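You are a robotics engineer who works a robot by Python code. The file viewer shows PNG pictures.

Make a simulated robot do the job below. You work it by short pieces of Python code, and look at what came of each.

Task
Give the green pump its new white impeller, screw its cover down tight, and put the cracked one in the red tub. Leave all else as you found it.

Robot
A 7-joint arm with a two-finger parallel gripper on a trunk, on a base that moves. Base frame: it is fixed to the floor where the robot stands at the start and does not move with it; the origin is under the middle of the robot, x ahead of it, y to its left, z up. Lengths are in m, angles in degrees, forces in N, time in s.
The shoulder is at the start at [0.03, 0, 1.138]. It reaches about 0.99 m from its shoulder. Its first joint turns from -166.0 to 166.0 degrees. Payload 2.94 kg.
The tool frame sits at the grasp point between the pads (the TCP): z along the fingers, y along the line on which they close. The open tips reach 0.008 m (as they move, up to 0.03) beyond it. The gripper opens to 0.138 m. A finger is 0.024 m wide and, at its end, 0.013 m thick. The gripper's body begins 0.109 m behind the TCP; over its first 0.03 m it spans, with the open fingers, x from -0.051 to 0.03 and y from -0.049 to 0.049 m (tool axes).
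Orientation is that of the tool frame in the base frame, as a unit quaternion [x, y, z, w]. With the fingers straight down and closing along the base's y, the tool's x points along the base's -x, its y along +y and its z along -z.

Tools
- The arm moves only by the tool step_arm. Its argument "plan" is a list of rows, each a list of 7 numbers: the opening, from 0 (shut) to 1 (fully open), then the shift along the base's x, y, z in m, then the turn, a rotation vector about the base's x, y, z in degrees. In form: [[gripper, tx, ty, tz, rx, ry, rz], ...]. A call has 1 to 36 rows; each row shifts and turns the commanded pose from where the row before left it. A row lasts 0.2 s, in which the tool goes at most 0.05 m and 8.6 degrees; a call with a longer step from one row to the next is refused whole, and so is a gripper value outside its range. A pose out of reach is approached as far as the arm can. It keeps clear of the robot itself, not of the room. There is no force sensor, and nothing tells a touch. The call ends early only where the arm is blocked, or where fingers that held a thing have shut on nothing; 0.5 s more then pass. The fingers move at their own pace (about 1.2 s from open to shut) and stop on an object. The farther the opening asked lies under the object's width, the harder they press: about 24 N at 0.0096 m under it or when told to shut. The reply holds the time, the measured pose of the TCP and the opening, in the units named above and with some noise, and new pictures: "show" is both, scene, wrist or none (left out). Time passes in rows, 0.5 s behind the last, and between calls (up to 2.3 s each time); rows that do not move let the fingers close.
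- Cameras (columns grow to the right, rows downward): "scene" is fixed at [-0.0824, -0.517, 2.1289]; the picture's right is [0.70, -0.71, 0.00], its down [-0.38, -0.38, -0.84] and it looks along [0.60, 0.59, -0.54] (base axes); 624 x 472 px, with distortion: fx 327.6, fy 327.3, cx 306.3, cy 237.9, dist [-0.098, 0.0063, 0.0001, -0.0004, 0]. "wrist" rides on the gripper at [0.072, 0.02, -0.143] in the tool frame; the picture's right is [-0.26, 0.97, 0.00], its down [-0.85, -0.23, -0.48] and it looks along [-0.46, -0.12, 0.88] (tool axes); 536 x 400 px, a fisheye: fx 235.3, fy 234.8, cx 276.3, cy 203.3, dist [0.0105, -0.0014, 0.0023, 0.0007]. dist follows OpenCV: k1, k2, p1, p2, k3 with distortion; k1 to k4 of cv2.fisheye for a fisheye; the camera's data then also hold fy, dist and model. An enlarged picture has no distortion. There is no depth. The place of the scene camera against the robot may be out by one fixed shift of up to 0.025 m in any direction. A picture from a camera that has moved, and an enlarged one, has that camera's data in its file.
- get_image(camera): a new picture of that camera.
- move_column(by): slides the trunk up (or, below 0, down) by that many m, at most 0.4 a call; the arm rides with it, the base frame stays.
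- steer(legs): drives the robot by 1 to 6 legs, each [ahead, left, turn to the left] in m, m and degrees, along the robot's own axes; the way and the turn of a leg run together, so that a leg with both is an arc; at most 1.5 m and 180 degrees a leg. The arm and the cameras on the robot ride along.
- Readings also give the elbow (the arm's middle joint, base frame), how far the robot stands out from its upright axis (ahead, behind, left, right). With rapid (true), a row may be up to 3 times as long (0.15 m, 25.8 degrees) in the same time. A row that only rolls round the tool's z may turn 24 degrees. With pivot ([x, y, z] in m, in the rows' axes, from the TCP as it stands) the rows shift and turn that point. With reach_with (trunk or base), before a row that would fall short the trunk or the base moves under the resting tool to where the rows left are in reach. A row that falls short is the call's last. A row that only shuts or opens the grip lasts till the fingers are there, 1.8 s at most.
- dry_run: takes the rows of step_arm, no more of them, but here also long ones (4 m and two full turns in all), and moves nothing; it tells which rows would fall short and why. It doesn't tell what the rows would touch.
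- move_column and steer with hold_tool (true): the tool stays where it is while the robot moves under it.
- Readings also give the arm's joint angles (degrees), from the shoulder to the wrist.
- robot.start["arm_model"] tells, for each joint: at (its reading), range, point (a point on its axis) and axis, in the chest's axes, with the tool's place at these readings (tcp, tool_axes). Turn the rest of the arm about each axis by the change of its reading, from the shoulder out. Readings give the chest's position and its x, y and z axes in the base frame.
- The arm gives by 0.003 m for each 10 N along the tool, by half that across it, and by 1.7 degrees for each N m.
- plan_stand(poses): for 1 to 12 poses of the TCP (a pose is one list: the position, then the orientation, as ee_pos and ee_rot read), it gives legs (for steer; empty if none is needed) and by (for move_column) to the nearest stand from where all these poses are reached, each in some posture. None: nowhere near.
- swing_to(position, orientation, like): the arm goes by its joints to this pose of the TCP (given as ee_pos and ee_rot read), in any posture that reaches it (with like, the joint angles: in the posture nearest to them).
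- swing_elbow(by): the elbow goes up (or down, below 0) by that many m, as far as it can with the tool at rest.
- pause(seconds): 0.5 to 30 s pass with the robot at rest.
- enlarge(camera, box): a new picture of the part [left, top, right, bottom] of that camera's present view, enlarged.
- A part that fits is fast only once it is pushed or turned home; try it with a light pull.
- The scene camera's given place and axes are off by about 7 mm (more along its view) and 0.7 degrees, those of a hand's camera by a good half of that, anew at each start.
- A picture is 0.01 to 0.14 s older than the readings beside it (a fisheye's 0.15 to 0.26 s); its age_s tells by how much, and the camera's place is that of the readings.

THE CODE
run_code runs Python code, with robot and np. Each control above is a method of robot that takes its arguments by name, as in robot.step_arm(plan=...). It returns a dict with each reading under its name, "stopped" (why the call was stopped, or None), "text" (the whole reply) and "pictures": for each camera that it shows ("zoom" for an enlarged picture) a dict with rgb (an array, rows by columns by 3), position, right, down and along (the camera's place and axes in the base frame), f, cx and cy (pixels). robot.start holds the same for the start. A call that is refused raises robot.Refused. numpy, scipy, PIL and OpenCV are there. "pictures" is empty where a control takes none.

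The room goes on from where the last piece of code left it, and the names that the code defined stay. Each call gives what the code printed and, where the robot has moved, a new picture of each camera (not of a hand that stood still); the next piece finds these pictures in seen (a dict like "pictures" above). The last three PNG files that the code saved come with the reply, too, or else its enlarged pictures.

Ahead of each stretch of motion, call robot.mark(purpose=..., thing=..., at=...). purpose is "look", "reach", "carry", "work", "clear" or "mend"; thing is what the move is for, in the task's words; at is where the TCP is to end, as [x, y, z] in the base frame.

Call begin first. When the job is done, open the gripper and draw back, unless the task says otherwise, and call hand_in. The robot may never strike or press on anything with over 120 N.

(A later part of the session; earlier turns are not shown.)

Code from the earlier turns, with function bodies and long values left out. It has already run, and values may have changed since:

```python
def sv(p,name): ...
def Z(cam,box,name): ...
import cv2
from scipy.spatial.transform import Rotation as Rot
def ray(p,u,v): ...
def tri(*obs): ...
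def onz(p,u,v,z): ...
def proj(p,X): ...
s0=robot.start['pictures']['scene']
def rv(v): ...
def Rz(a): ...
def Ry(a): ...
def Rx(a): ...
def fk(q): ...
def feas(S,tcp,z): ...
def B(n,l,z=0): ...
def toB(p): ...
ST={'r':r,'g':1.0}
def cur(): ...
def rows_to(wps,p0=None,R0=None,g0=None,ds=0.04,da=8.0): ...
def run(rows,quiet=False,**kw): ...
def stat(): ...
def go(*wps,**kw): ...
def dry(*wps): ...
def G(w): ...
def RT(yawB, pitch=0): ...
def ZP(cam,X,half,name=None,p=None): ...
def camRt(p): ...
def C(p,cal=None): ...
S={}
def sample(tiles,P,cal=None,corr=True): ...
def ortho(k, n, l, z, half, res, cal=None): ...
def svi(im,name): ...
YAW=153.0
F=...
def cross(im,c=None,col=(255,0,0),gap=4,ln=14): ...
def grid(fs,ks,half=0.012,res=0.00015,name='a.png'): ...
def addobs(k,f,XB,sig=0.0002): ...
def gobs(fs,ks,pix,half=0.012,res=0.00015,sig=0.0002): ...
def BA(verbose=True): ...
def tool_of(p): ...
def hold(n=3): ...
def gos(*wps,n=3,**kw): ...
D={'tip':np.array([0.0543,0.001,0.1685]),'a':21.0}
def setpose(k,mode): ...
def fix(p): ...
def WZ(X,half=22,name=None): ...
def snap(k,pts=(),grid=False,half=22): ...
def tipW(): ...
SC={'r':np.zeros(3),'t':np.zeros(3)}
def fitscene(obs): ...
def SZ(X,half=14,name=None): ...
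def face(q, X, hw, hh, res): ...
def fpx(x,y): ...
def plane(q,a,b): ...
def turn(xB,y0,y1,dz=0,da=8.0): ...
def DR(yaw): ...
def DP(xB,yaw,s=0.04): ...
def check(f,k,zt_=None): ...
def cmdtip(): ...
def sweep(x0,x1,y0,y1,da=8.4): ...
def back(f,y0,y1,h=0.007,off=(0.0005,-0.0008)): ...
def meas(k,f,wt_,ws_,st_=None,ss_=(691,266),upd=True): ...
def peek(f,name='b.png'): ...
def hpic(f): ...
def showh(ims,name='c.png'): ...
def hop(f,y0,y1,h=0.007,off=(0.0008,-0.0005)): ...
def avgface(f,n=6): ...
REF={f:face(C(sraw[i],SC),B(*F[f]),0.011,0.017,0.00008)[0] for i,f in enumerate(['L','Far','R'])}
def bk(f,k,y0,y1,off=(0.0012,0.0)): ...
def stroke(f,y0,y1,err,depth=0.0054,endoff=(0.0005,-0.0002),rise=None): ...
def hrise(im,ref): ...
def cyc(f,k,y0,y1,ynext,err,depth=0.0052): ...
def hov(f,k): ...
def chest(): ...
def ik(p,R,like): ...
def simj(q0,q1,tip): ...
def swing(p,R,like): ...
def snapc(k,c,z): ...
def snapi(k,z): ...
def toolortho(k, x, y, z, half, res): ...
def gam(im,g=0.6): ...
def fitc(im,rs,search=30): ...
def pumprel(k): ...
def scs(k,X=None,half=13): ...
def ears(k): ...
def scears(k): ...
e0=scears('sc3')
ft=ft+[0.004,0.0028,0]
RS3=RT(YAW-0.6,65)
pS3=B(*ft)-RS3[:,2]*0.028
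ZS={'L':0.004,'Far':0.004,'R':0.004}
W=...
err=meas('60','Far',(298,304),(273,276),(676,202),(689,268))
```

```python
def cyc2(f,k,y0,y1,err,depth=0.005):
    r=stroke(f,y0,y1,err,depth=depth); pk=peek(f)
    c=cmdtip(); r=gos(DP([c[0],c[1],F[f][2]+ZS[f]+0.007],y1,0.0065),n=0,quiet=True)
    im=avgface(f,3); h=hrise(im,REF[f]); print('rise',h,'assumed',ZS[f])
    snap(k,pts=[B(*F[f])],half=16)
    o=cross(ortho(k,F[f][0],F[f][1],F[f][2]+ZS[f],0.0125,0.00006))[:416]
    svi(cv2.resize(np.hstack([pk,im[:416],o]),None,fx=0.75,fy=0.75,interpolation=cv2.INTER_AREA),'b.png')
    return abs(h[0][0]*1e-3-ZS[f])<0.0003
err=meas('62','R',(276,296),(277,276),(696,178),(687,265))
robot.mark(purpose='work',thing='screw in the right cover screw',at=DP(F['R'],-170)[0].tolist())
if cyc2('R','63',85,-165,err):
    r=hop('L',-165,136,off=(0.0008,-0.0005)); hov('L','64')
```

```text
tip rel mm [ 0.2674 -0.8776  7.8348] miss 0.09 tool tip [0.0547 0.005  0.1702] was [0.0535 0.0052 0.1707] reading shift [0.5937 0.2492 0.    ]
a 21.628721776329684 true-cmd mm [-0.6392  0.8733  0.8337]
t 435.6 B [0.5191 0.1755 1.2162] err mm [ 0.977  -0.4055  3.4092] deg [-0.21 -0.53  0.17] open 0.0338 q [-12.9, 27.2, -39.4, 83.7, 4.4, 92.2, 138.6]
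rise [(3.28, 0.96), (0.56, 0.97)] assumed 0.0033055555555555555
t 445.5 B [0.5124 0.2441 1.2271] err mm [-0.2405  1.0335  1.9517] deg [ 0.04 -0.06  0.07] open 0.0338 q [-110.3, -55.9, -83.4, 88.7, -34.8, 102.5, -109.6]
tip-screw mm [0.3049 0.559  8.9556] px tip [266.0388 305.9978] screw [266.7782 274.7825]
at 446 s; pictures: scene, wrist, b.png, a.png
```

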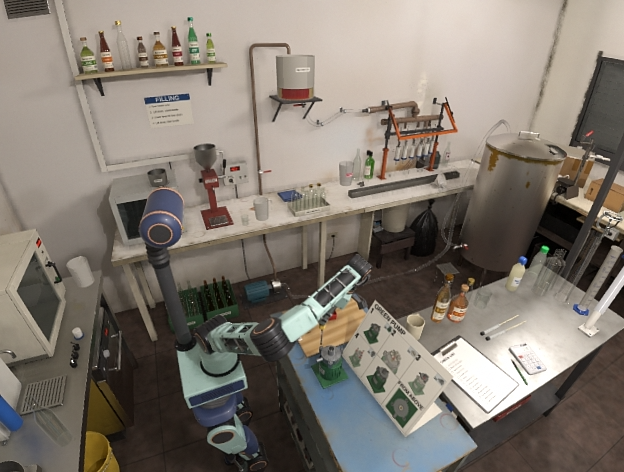

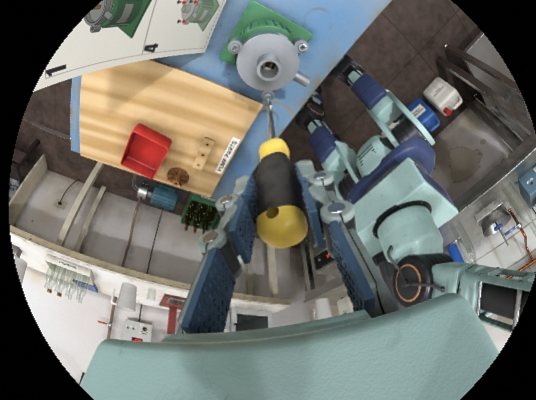

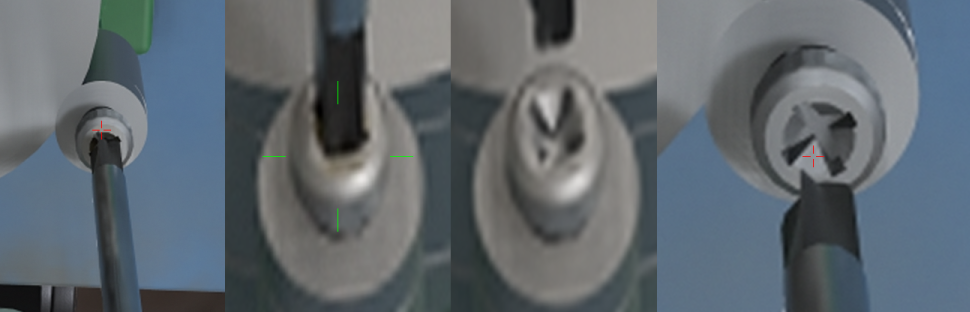

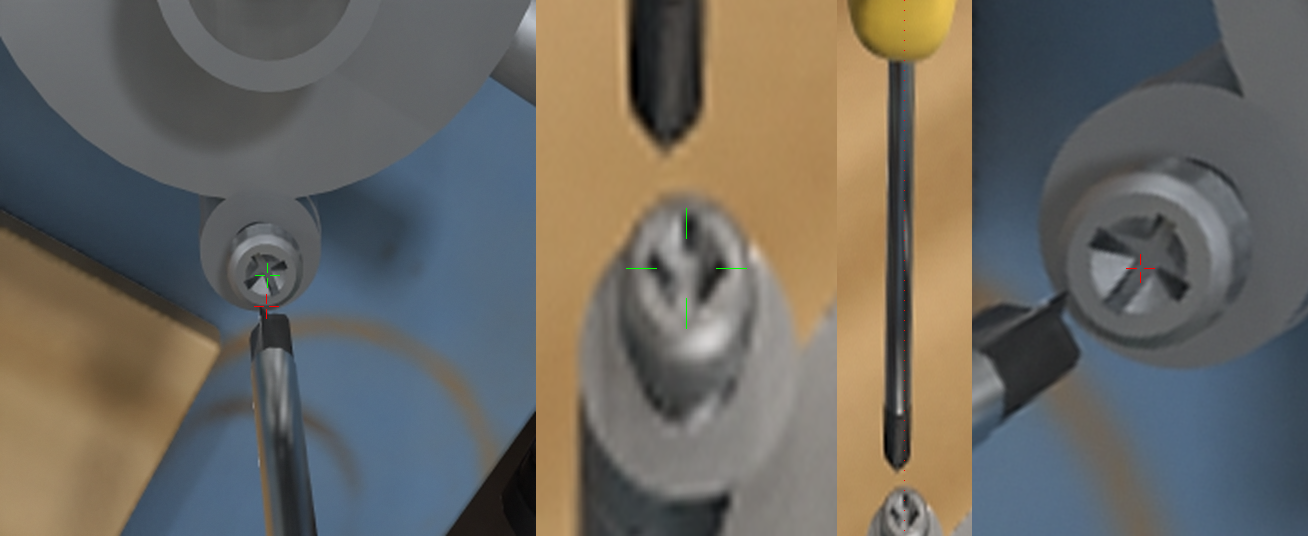

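```python
err=meas('64','L',(268,313),(266,275.5),(667,150),(687,265))
robot.mark(purpose='work',thing='screw in the left cover screw',at=DP(F['L'],-170)[0].tolist())
if cyc2('L','65',138,-170,err):
    bk('L','66',-170,103,off=(0.0008,-0.0005))
```

```text
tip rel mm [-0.8502  1.6667  7.7667] miss 0.18 tool tip [0.0536 0.0049 0.172 ] was [0.0547 0.005  0.1702] reading shift [-0.046  -0.1432  0.    ]
a 21.066740327590402 true-cmd mm [-0.5419  0.9157  1.9563]
t 455.3 B [0.5152 0.2525 1.216 ] err mm [-1.5328 -0.5658  2.3933] deg [0.12 0.03 0.34] open 0.0338 q [-19.7, 24.2, -36.9, 86.7, 6.5, 93.5, 151.9]
rise [(3.76, 0.94), (0.56, 0.98)] assumed 0.0031444444444444445
at 456 s; pictures: scene, wrist, b.png
```

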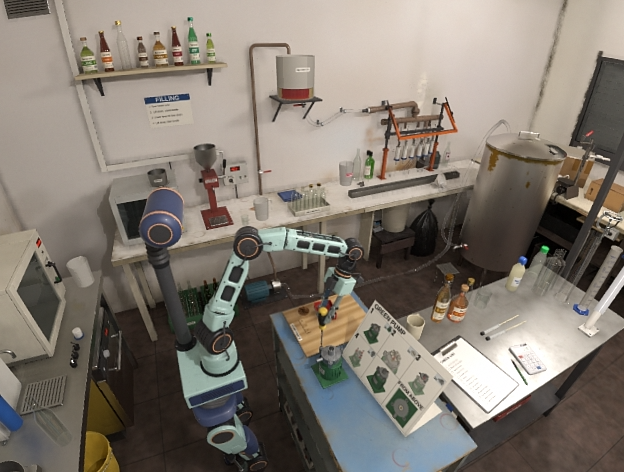

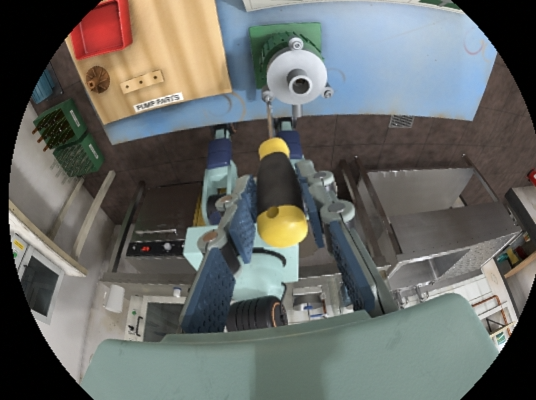

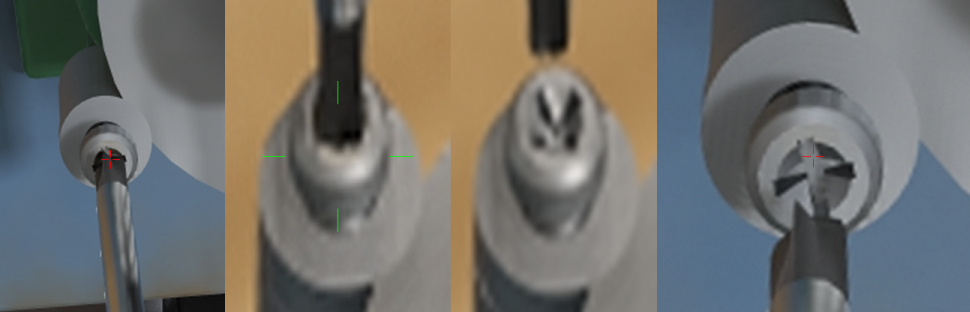

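```python
ZS['L']=0.0038
robot.mark(purpose='mend',thing='left cover screw that did not catch',at=DP(F['L'],-170)[0].tolist())
bk('L','66',-170,92,off=(0.0008,-0.0009))
```

```text
t 462.8 B [0.5031 0.2399 1.2282] err mm [-1.2838  0.8909  2.9377] deg [ 0.1  -0.04  0.44] open 0.0338 q [-91.4, -46.2, -81.7, 101.7, -25.3, 81.4, -78.7]
tip-screw mm [-0.8092 -0.1827  8.9614] px tip [277.679  303.4955] screw [269.5355 277.7819]
at 463 s; pictures: scene, wrist, a.png
```

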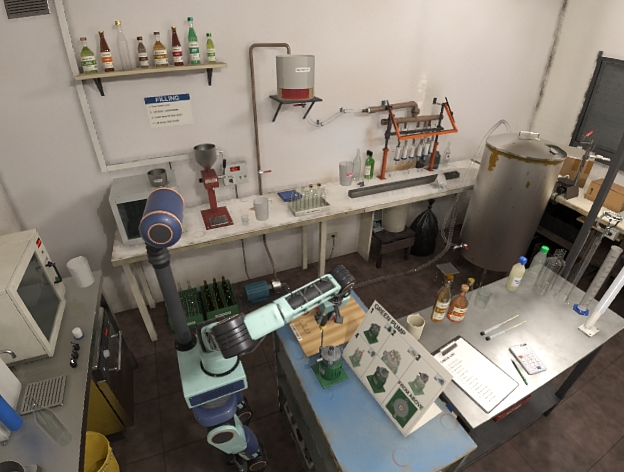

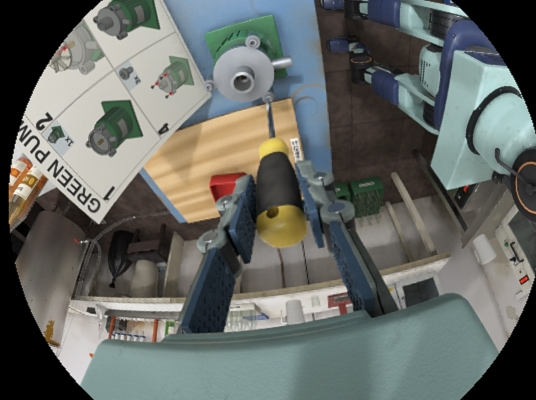

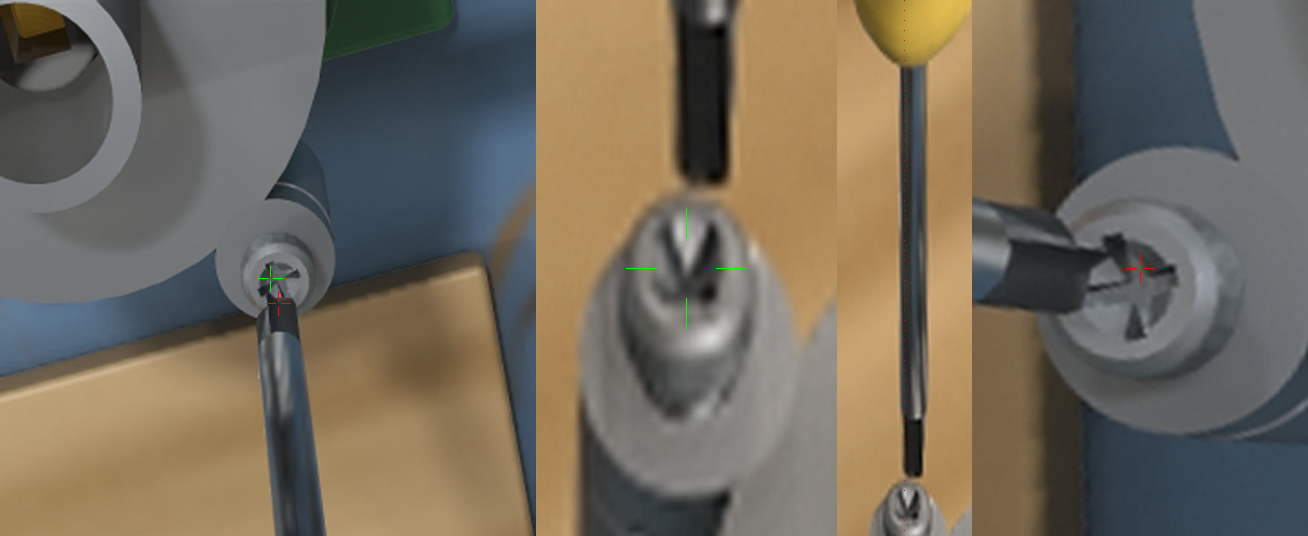

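```python
err=meas('66','L',(275,298),(279,278),(704,182),(688,266))
D['tip'][2]=min(D['tip'][2],0.1715); err=meas('66','L',(275,298),(279,278),(704,182),(688,266),upd=False); D['ref']=D['tip']-[0.0008,0.0003,0]
robot.mark(purpose='work',thing='screw in the left cover screw',at=DP(F['L'],-170)[0].tolist())
if cyc2('L','67',92,-160,err,depth=0.0062):
    bk('L','68',-160,114,off=(0.0008,-0.0009))
```

```text
tip rel mm [ 0.9118 -0.6866  7.075 ] miss 0.35 tool tip [0.0544 0.0046 0.1737] was [0.0536 0.0049 0.172 ] reading shift [ 1.3216 -0.3583  0.    ]
a 21.140883297174792 true-cmd mm [-0.2865  0.3657  2.9611]
tip rel mm [ 0.9118 -0.6866  7.075 ] miss 0.35 tool tip [0.0544 0.0046 0.1737] was [0.0544 0.0046 0.1715] reading shift [ 1.3216 -0.3583  0.    ]
a 21.140883297174792 true-cmd mm [-0.2538  1.1448  0.9437]
t 470.4 B [0.5146 0.2536 1.215 ] err mm [-1.655  -0.9864  2.7832] deg [-0.12 -0.26  0.42] open 0.0338 q [-20.7, 22.4, -34.3, 88.6, 2.4, 91.1, 145.8]
rise [(3.28, 0.95), (0.56, 0.98)] assumed 0.0031
t 478.7 B [0.5068 0.2405 1.2288] err mm [-1.7544  0.2983  4.3832] deg [ 0.03 -0.13  0.01] open 0.0338 q [-100.7, -49.3, -84.8, 94.9, -27.8, 91.2, -95.9]
tip-screw mm [-0.6096 -1.0409 10.3892] px tip [282.3159 298.1488] screw [273.9339 272.105 ]
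at 479 s; pictures: scene, wrist, b.png, a.png
```

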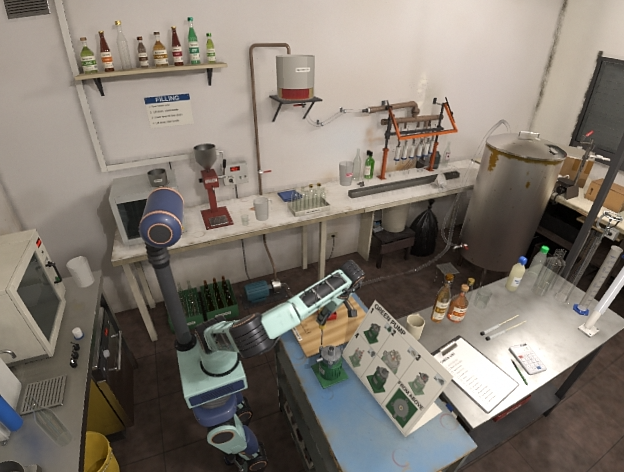

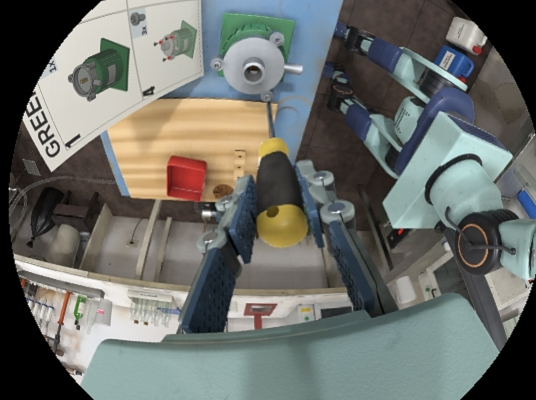

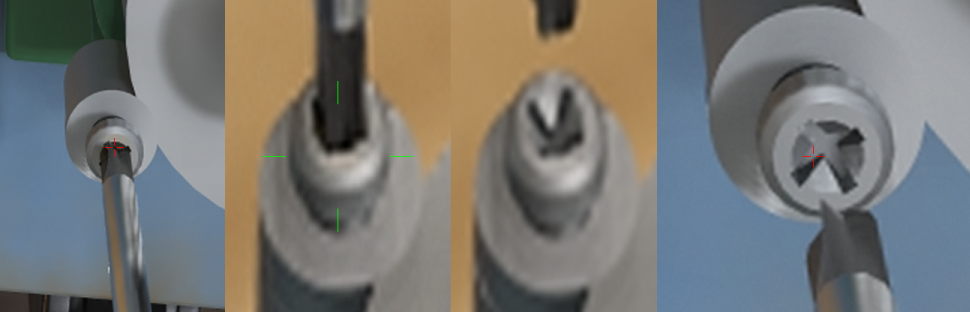

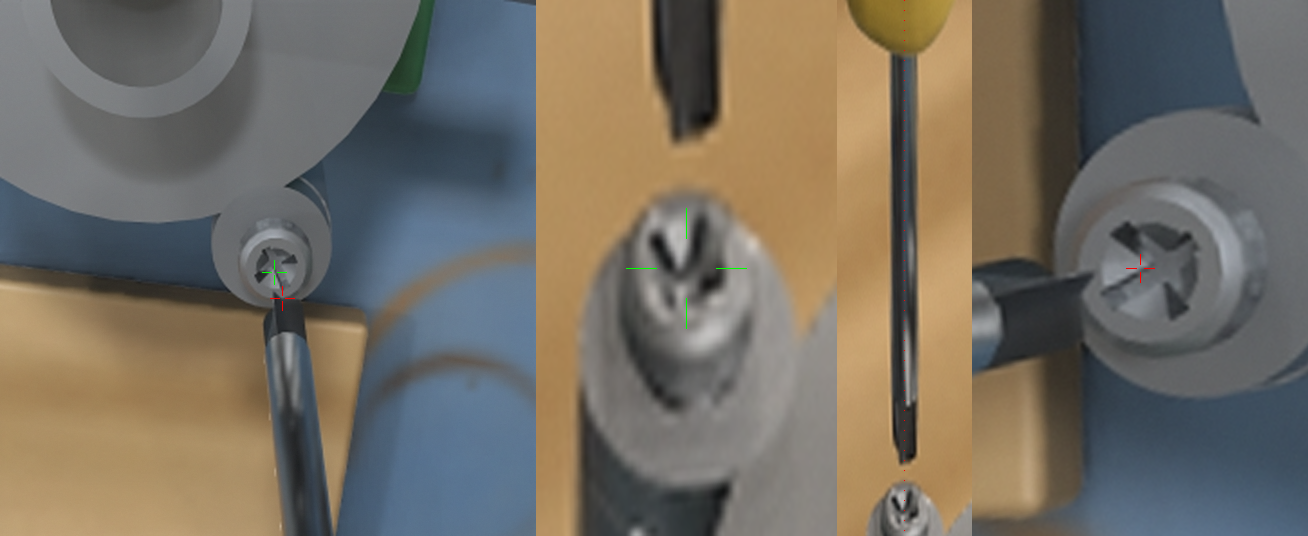

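```python
def meas2(k,f,wt_,ws_,st_,ss_):
    s=S[k];w=C(s['tiles'][0]);p=np.array(s['r']['ee_pos']);R=Rot.from_quat(s['r']['ee_rot']).as_matrix()
    o,d=ray(w,*wt_); ot=R.T@(o-p); dt=R.T@d; t=ot+dt*(0.1715-ot[2])/dt[2]
    D['a']+=np.degrees((t[0]-D['tip'][0])/0.16)*0.9-0.1; D['b']+=np.degrees((t[1]-D['tip'][1])/0.16); D['tip']=t
    return meas(k,f,wt_,ws_,st_,ss_,upd=False)
def dep(err): return 0.0052+float(np.clip(err[2]-0.0004,-0.0005,0.003))
err=meas2('68','L',(281,301),(276,270),(688,135),(689,264)); ZS['L']=0.00328
if cyc2('L','69',111,-170,err,depth=dep(err)):
    bk('L','70',-170,102,off=(0.0008,-0.0009))
```

```text
tip rel mm [-0.2216 -0.3751 10.7811] miss 0.16 tool tip [0.0541 0.0043 0.1712] was [0.0541 0.0043 0.1715] reading shift [0.2558 0.3382 0.    ]
a 20.94392994983013 true-cmd mm [-1.1633  0.1546  4.6642]
t 487.1 B [0.5157 0.2537 1.2158] err mm [0.2916 0.3144 6.2611] deg [-0.03  0.05  0.16] open 0.0338 q [-18.7, 23.7, -35.0, 87.1, 5.6, 93.0, 152.9]
rise [(2.4, 0.97), (0.56, 0.98)] assumed 0.0024994444444444443
t 495.2 B [0.5048 0.2408 1.2285] err mm [-1.2383  0.6855  4.7611] deg [ 0.08 -0.18  0.15] open 0.0338 q [-95.4, -45.0, -85.1, 98.4, -23.8, 85.0, -88.7]
tip-screw mm [-0.1911 -0.2607 10.7853] px tip [272.3 311.2] screw [267.7572 279.3094]
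at 495 s; pictures: scene, wrist, b.png, a.png
```

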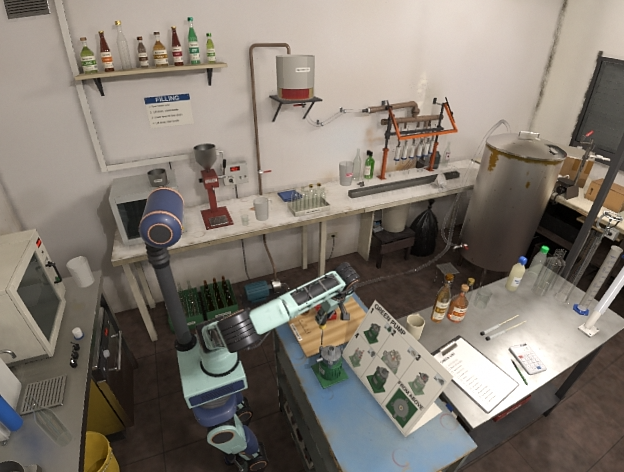

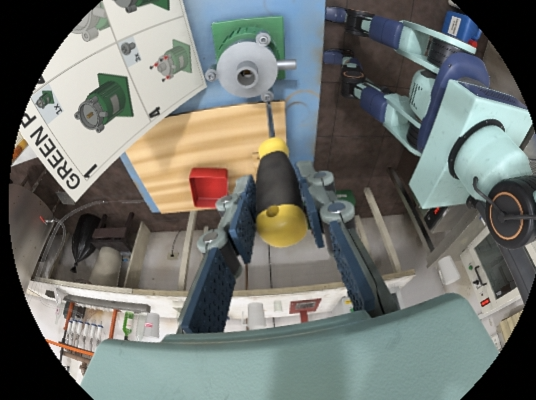

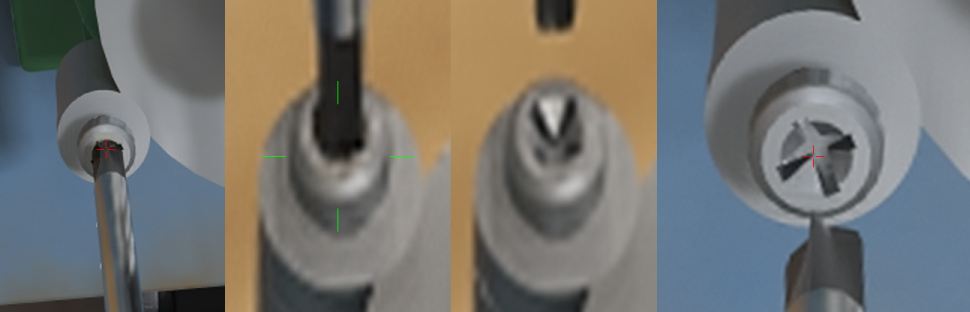

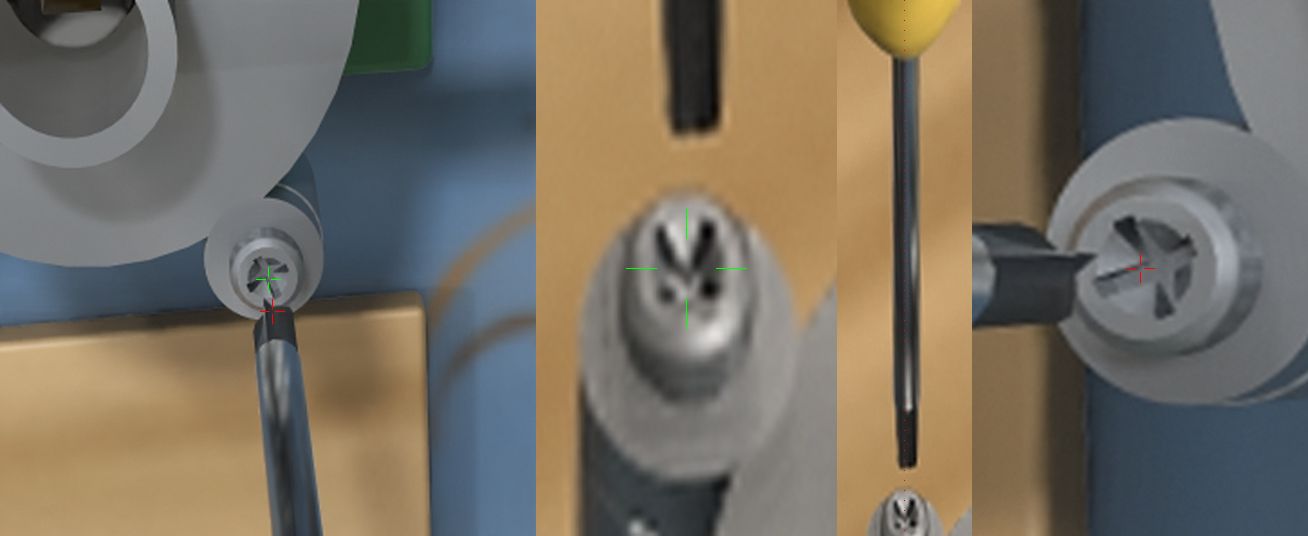

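```python
def meas3(*a):
    err=meas2(*a); dz=err[2]-0.0007; ST['p']=ST['p']+[0,0,dz]; err[2]-=dz; return err
err=meas3('70','L',(270.5,307),(267.5,275),(693,131),(689,265))
if cyc2('L','71',101,-160,err,depth=0.0053):
    bk('L','72',-160,111,off=(0.0012,-0.0005))
```

```text
tip rel mm [ 0.0528 -0.5166 11.2924] miss 0.07 tool tip [0.0548 0.0042 0.1707] was [0.0547 0.0042 0.1715] reading shift [0.0064 0.6145 0.    ]
a 21.032427032297345 true-cmd mm [-0.9551  0.8976  5.4989]
t 503.4 B [0.5152 0.2542 1.2153] err mm [-0.5252 -1.0126  3.3952] deg [-0.2  -0.26 -0.12] open 0.0333 q [-22.0, 22.8, -35.9, 88.7, 2.9, 91.0, 145.8]
rise [(1.68, 0.95), (0.56, 0.98)] assumed 0.0017744444444444444
t 511.4 B [0.5074 0.2417 1.2273] err mm [-0.6367  0.3398  4.0952] deg [ 0.18 -0.14 -0.26] open 0.0333 q [-100.0, -49.4, -84.5, 95.9, -27.9, 89.8, -92.7]
tip-screw mm [ 0.7472  0.287  10.1314] px tip [270.5 307. ] screw [272.5787 273.4856]
at 511 s; pictures: scene, wrist, b.png, a.png
```

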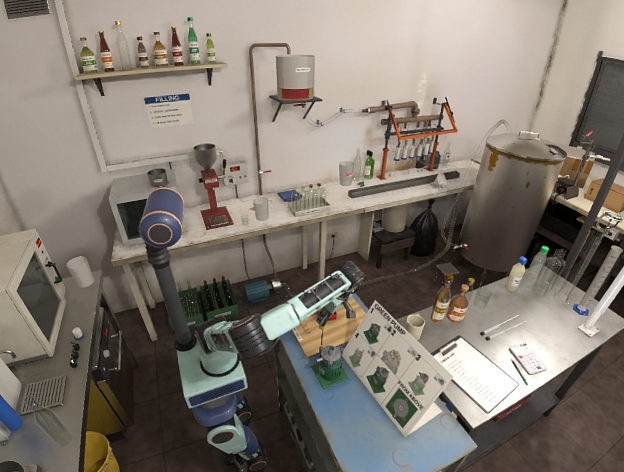

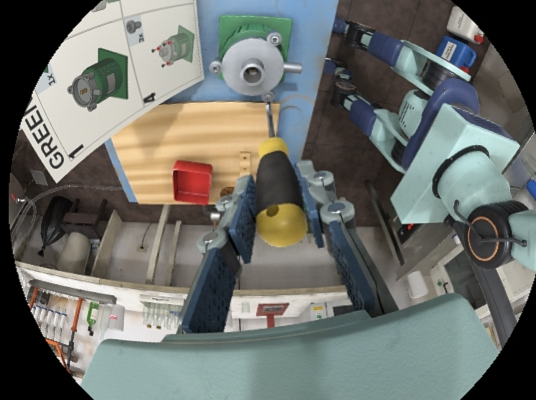

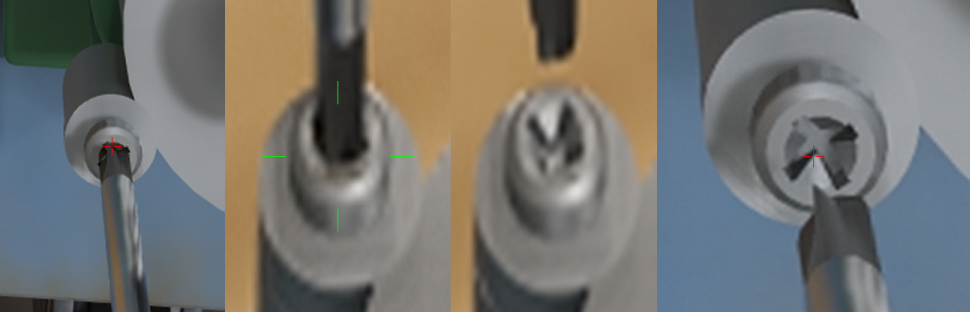

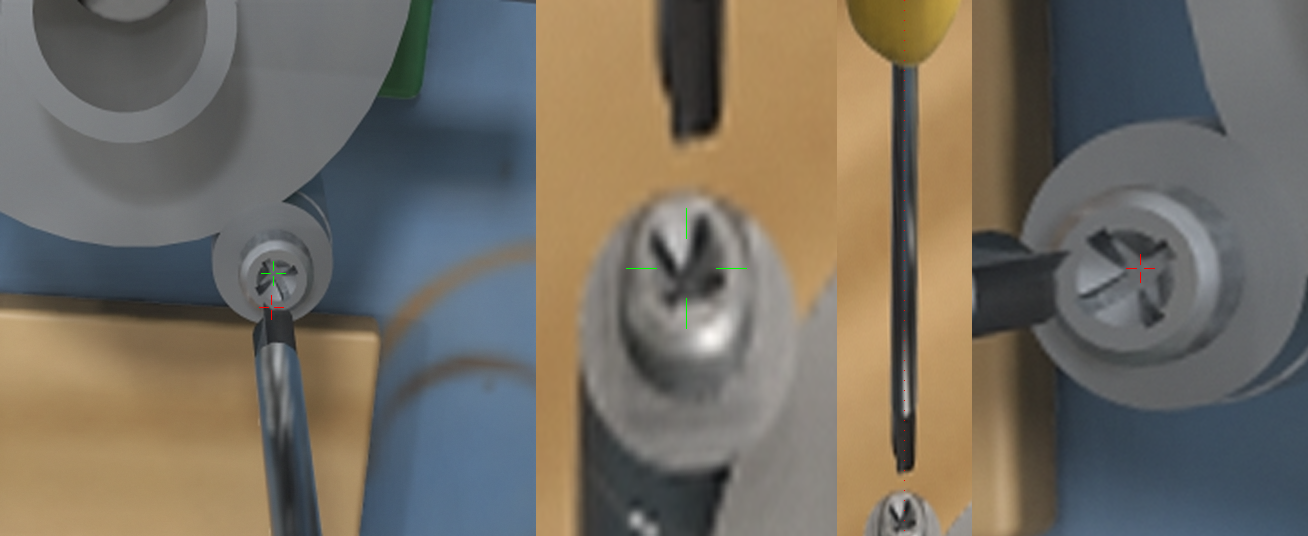

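```python
def stroke(f,y0,y1,err,depth=0.0054,endoff=(0.0008,-0.0002),rise=None,da=8.4):
    top=F[f]+[0,0,ZS[f]]; e=-np.array([err[0],err[1],0]); dz=(y1-y0)/360*0.001 if rise is None else rise
    bl=D['tip']-D['ref']; n=int(np.ceil(abs(y1-y0)/da))
    def bias(y,s):
        b=toB(DR(y)@(bl*[1,1,0]))*s; b[2]=0; return b
    run(rows_to([DP(top+e+[0,0,0.002],y0),DP(top+e+[0,0,-0.0032],y0,0.0028)]),quiet=True)
    W=[DP(top+e+bias(y0,0.5)+[0,0,-depth],y0)]
    for i in range(1,n+1):
        y=y0+(y1-y0)*i/n; s=min(1,abs(y-y0)/120)
        W.append(DP(top+e*(1-s)+np.array([*endoff,0])*s+bias(y,min(1,0.5+s))+[0,0,-depth+dz*i/n],y))
    r=run(rows_to(W,da=8.55)); ZS[f]+=dz; return r
err=meas3('72','L',(270.5,307),(276,281),(691,137),(689,265))
if cyc2('L','73',111,-170,err,depth=0.005):
    bk('L','74',-170,101,off=(0.0012,-0.0005))
```

```text
tip rel mm [0.9335 0.4985 8.575 ] miss 1.11 tool tip [0.0541 0.0042 0.1734] was [0.0547 0.0042 0.1715] reading shift [ 0.5804 -1.0274  0.    ]
a 20.932427032297376 true-cmd mm [-0.2665  0.9985  2.575 ]
t 519.6 B [0.5159 0.2532 1.2145] err mm [ 0.0275 -0.1832  3.0577] deg [-0.09  0.06  0.29] open 0.0333 q [-19.5, 23.9, -36.0, 87.4, 5.9, 92.8, 152.7]
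rise [(1.04, 0.96), (0.56, 0.98)] assumed 0.0009938888888888888
t 527.5 B [0.5044 0.2412 1.2257] err mm [-1.8827  0.3422  3.2577] deg [-0.08  0.08  0.04] open 0.0333 q [-95.2, -45.2, -85.1, 99.3, -24.2, 84.0, -87.5]
tip-screw mm [-0.8297 -1.1924  9.2407] px tip [279.2 296.8] screw [271.1678 277.0182]
at 527 s; pictures: scene, wrist, b.png, a.png
```

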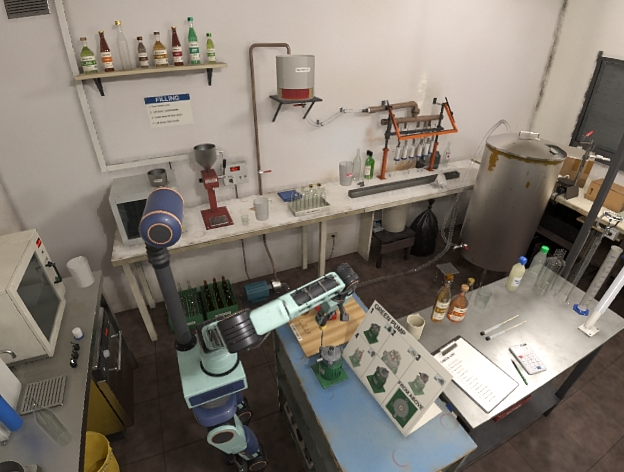

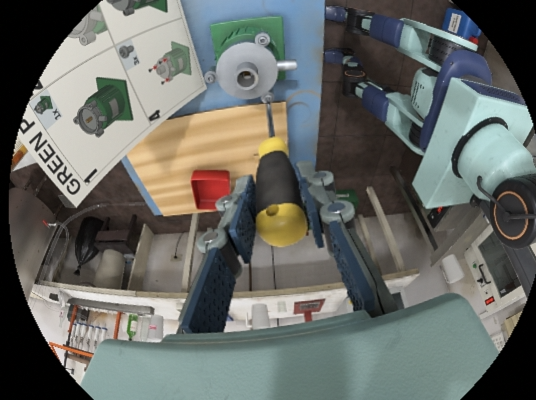

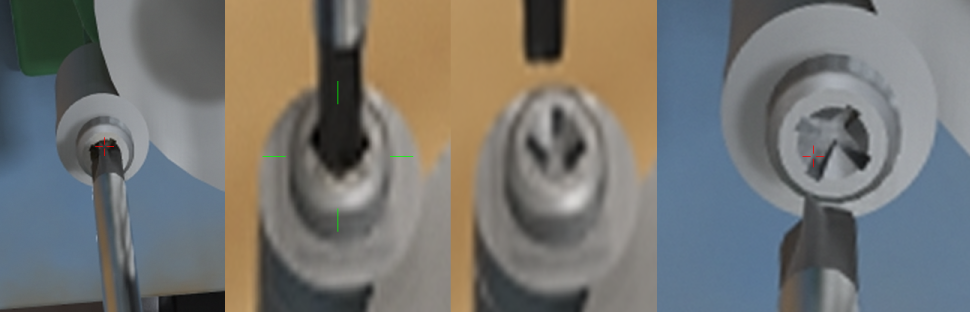

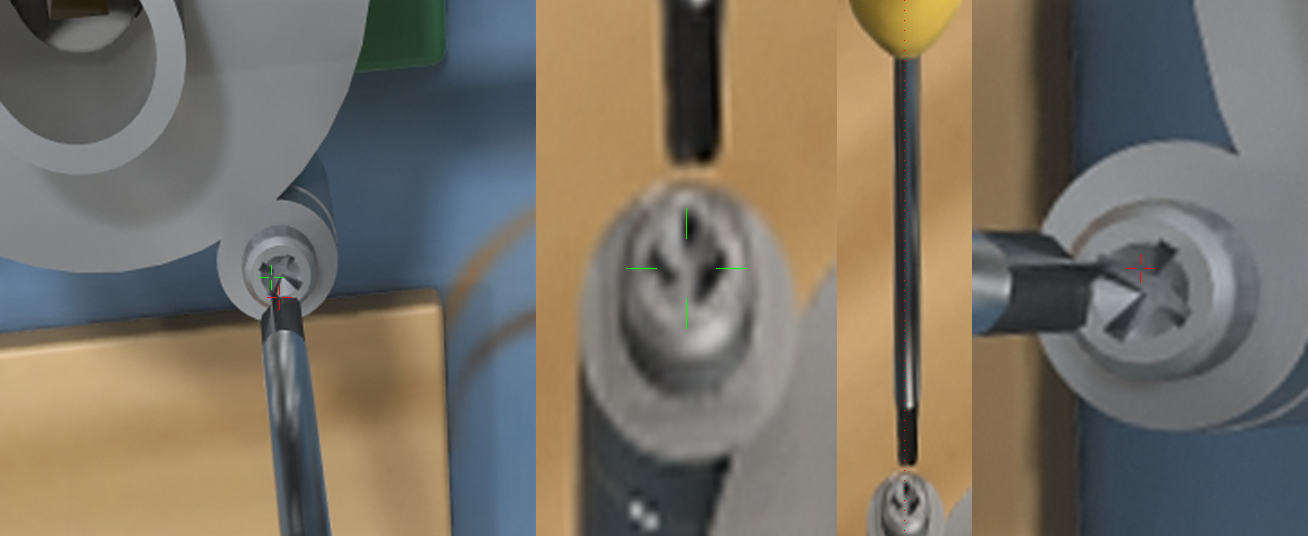

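```python
for k in S:
    s=S[k]
    if 'r' in s and 'p' in s and 'chest position' in s['r'] and (k in ['9','13','20','27b','33','36b','37b'] or s['r']['time']>400):
        r=s['r'];print(k,r['time'],'chest',r['chest position'],r['trunk travel left (down, up)'],'err',(toB(np.array(r['ee_pos'])-s['p'])*1e3).round(1),r['stopped'])
print(ST['r']['text'])
```

```text
9 34.0 chest [0.1958, 0.2703, 1.2189] [-0.438, 0.015] err [-0.4  1.4 -1. ] None
13 52.5 chest [0.196, 0.2705, 1.2177] [-0.438, 0.015] err [-0.2 -0.7  1.8] None
20 131.8 chest [0.1953, 0.2698, 1.2173] [-0.438, 0.015] err [-0.4  0.2  1.6] None
27b 200.0 chest [0.1947, 0.2698, 1.2173] [-0.438, 0.015] err [ 0.4 -0.7  0.3] None
33 275.2 chest [0.1953, 0.271, 1.2181] [-0.438, 0.015] err [ 1.2 -0.2 -0.3] None
36b 324.2 chest [0.1954, 0.2702, 1.2184] [-0.438, 0.015] err [0.8 0.1 1.9] None
37b 336.1 chest [0.1968, 0.2694, 1.2181] [-0.438, 0.015] err [1.3 0.7 0.9] None
59 406.4 chest [0.1954, 0.2707, 1.2199] [-0.438, 0.015] err [-0.5 -0.9  0.5] None
60 412.2 chest [0.1954, 0.2705, 1.2199] [-0.438, 0.015] err [-1.4  0.   0.9] None
61 421.2 chest [0.1954, 0.2706, 1.2199] [-0.438, 0.015] err [-0.7  0.1  2.1] None
62 428.1 chest [0.1959, 0.2696, 1.2181] [-0.438, 0.015] err [-1.   0.5  0.8] None
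63 436.4 chest [0.1962, 0.2713, 1.2171] [-0.438, 0.015] err [0.4 0.3 2. ] None
64 445.5 chest [0.1962, 0.2713, 1.2168] [-0.438, 0.015] err [-0.6  0.9  2. ] None
65 455.9 chest [0.1955, 0.2712, 1.2164] [-0.438, 0.015] err [-0.9  0.2  3.4] None
66 462.8 chest [0.195, 0.27, 1.2186] [-0.438, 0.015] err [-1.5  0.4  2.9] None
67 471.3 chest [0.1952, 0.2699, 1.2187] [-0.438, 0.015] err [-1.1 -0.5  4.1] None
68 478.7 chest [0.1952, 0.2699, 1.2184] [-0.438, 0.015] err [-1.7 -0.4  4.4] None
69 488.0 chest [0.1958, 0.2707, 1.2176] [-0.438, 0.015] err [-1.1 -0.5  6. ] None
70 495.2 chest [0.1958, 0.2708, 1.2178] [-0.438, 0.015] err [-1.4  0.2  4.8] None
71 504.2 chest [0.1958, 0.2707, 1.2177] [-0.438, 0.015] err [-0.7 -0.1  1.5] None
72 511.4 chest [0.1954, 0.2698, 1.2186] [-0.438, 0.015] err [-0.7  0.1  4.1] None
73 520.4 chest [0.1957, 0.2697, 1.2185] [-0.438, 0.015] err [-1.  -0.7  1.6] None
74 527.5 chest [0.1954, 0.2698, 1.2188] [-0.438, 0.015] err [-1.9 -0.4  3.3] None
time: 527.5
ee_pos: [0.5576, 0.0415, 1.2257]
ee_rot: [-0.632, 0.753, 0.106, 0.147]
opening: 0.0333
joint angles: [-95.2, -45.2, -85.1, 99.3, -24.2, 84.0, -87.5]
elbow: [0.1897, 0.0085, 1.4757]
joints allow a turn about the tool's z of: [290.0, -110.0]
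trunk travel left (down, up): [-0.438, 0.015]
robot x, y, heading: [0.1946, 0.2716, -21.0]
stands out: [0.48, 0.283, 0.283, 0.321]
chest position: [0.1954, 0.2698, 1.2188]
chest axes: [[0.934, -0.3573, 0.0001], [0.3573, 0.934, 0.0], [-0.0001, 0.0001, 1.0]]
at 527 s; pictures: none, as the robot has not moved
```

```python
ZS['L']=0.00108
err=meas3('74','L',(278,296),(280,277),(693,160),(689,263))
c=cmdtip(); run(rows_to(sweep(c,c+[0,0,-0.002],101,141),da=8.55),quiet=True)
ok=cyc2('L','75',141,-145,err,depth=0.0056)
```

```text
tip rel mm [ 0.382  -0.6773  8.3951] miss 0.81 tool tip [0.0544 0.0042 0.1725] was [0.0548 0.0041 0.1715] reading shift [ 1.2721 -0.1158  0.    ]
a 20.878773587394857 true-cmd mm [-0.9762 -0.0712  2.4428]
t 537.4 B [0.5141 0.2578 1.2122] err mm [ 0.0646 -0.1367  2.0084] deg [-0.01 -0.16  0.05] open 0.0333 q [-21.9, 19.7, -30.5, 91.9, -3.3, 87.2, 137.1]
rise [(0.4, 0.99), (0.56, 0.98)] assumed 0.0002855555555555556
at 538 s; pictures: scene, wrist, b.png
```

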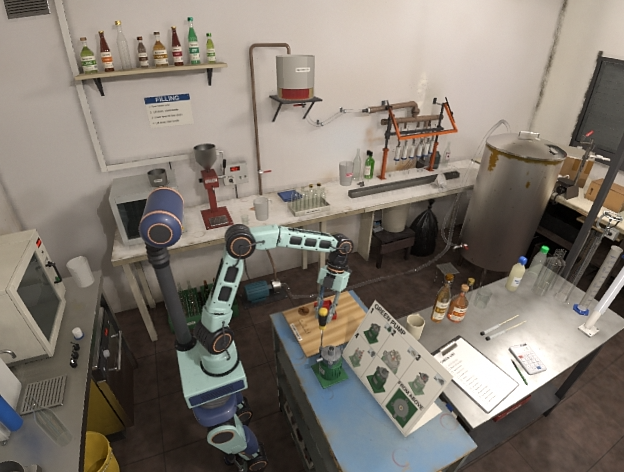

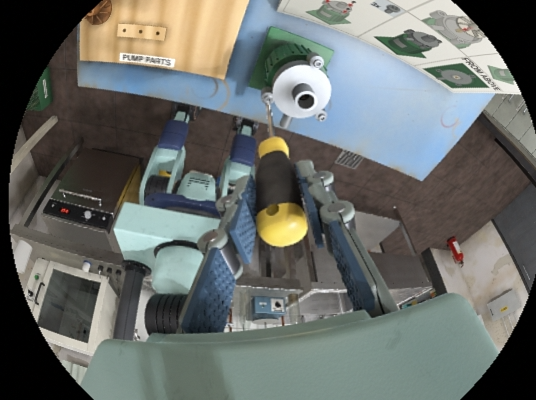

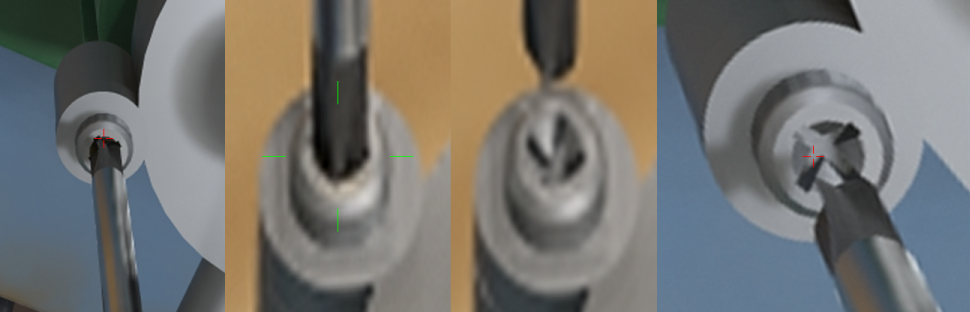

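```python
ZS['L']=0.00033
r=hop('Far',-145,135,h=0.006,off=(0.0012,-0.0005)); hov('Far','76')
```

```text
t 546.0 B [0.5806 0.2046 1.2259] err mm [-0.2629 -0.2981  0.9507] deg [ 0.04 -0.    0.25] open 0.0333 q [2.8, 33.0, -28.7, 69.8, 22.2, 100.7, -165.1]
tip-screw mm [ 0.9987 -0.7816  6.9569] px tip [268.8 285.1] screw [269.9482 271.5715]
at 546 s; pictures: scene, wrist, a.png
```

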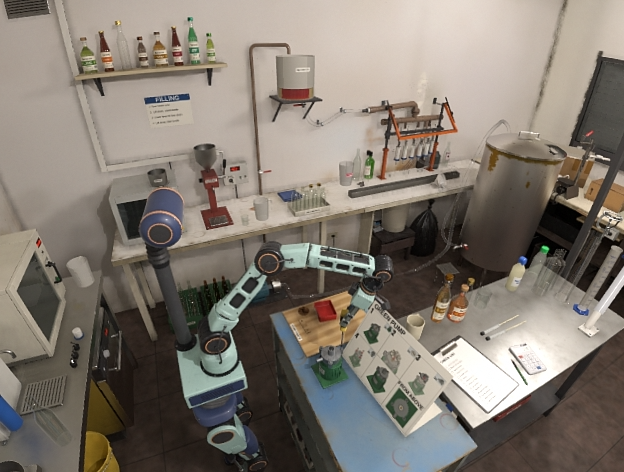

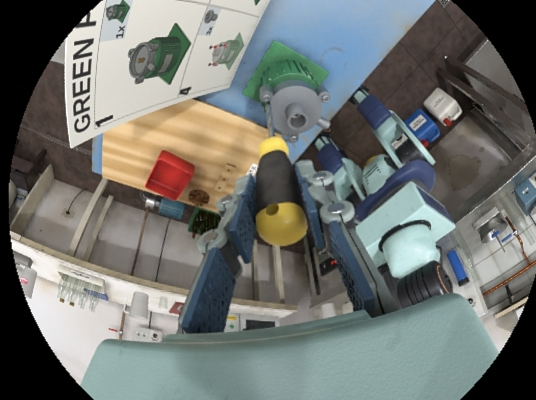

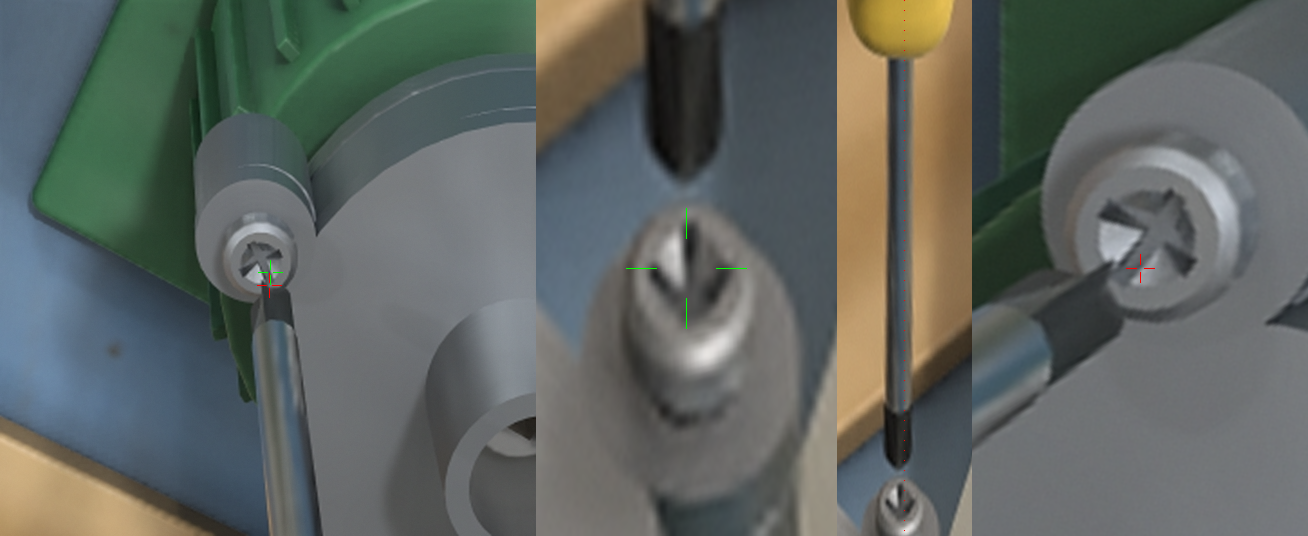

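```python
err=meas3('76','Far',(269,285),(260,262),(684,178),(688,270))
robot.mark(purpose='work',thing='screw in the far cover screw',at=DP(F['Far'],-140)[0].tolist())
if cyc2('Far','77',135,-150,err,depth=0.0055):
    bk('Far','78',-150,121,off=(0.0018,-0.0008))
```

```text
tip rel mm [-0.6547 -0.6434  8.3109] miss 0.34 tool tip [0.0548 0.0041 0.1701] was [0.0549 0.0041 0.1715] reading shift [-1.9063  0.4946  0.    ]
a 20.78028604064795 true-cmd mm [-1.836  -0.1185  2.3133]
t 554.1 B [0.5826 0.2171 1.216 ] err mm [-0.9145 -0.2693  3.3233] deg [-0.11 -0.34  0.14] open 0.0333 q [-22.8, 37.7, -50.3, 73.0, 12.4, 94.8, 125.2]
rise [(2.48, 0.98), (0.4, 0.94)] assumed 0.0024883333333333333
t 562.1 B [0.5783 0.202  1.2268] err mm [-1.4033 -1.1754  2.6233] deg [0.19 0.03 0.34] open 0.0333 q [2.7, 31.0, -31.1, 73.8, 26.1, 97.7, -154.4]
tip-screw mm [ 0.5624 -1.9202  8.656 ] px tip [269. 285.] screw [266.4337 272.029 ]
at 562 s; pictures: scene, wrist, b.png, a.png
```

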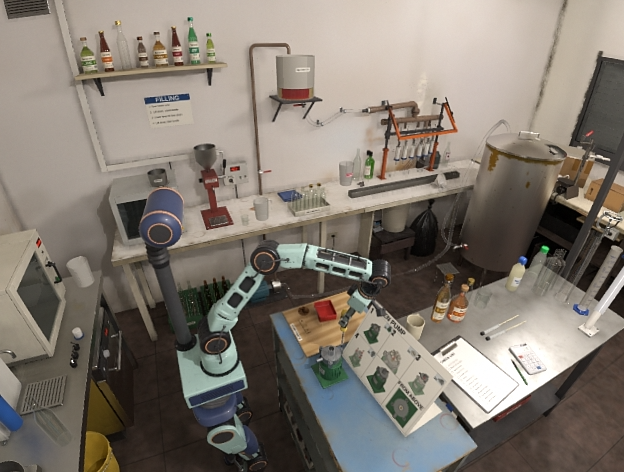

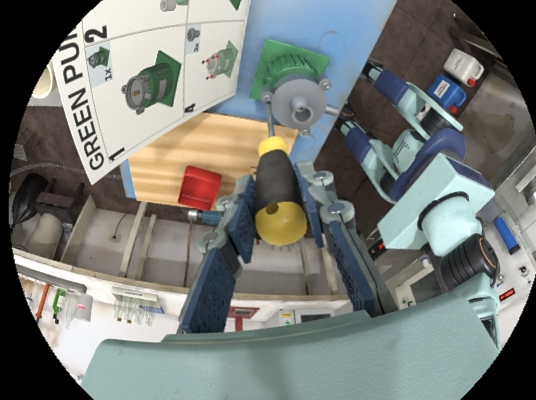

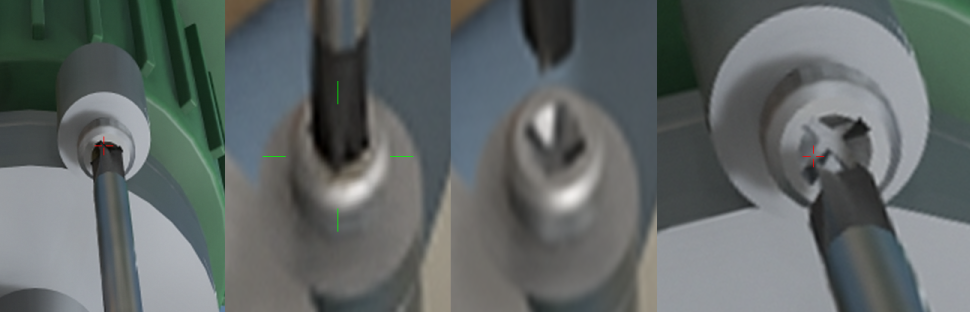

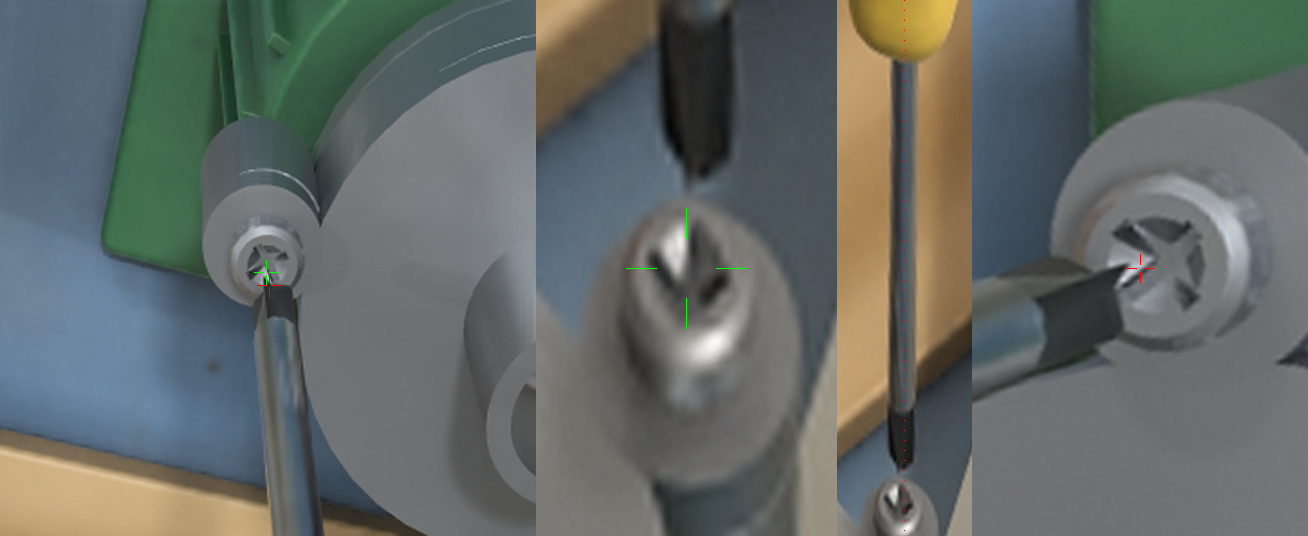

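```python
err=meas3('78','Far',(271,283),(267,265),(697,176),(688,270))
if cyc2('Far','79',121,-140,err,depth=0.0055):
    bk('Far','80',-140,131,off=(0.0018,-0.0003))
```

```text
tip rel mm [ 0.1423 -1.1783  8.584 ] miss 0.13 tool tip [0.055  0.0045 0.1715] was [0.055  0.0045 0.1715] reading shift [-0.182   0.9887  0.    ]
a 20.734966561312586 true-cmd mm [-1.4452 -0.0655  2.6534]
t 570.1 B [0.5819 0.2197 1.214 ] err mm [-0.3454  1.0083  1.9727] deg [ 0.   -0.21  0.31] open 0.0333 q [-26.2, 36.5, -51.7, 75.7, 10.4, 91.5, 116.8]
rise [(1.76, 0.97), (0.4, 0.95)] assumed 0.0017633333333333333
t 578.1 B [0.5785 0.2049 1.2258] err mm [-1.8833  0.4826  2.2727] deg [ 0.   -0.03  0.28] open 0.0333 q [1.9, 32.5, -30.7, 71.4, 24.1, 99.5, -162.4]
tip-screw mm [-0.0734 -0.5206  8.2715] px tip [271.5 293.9] screw [266.9423 271.384 ]
at 578 s; pictures: scene, wrist, b.png, a.png
```

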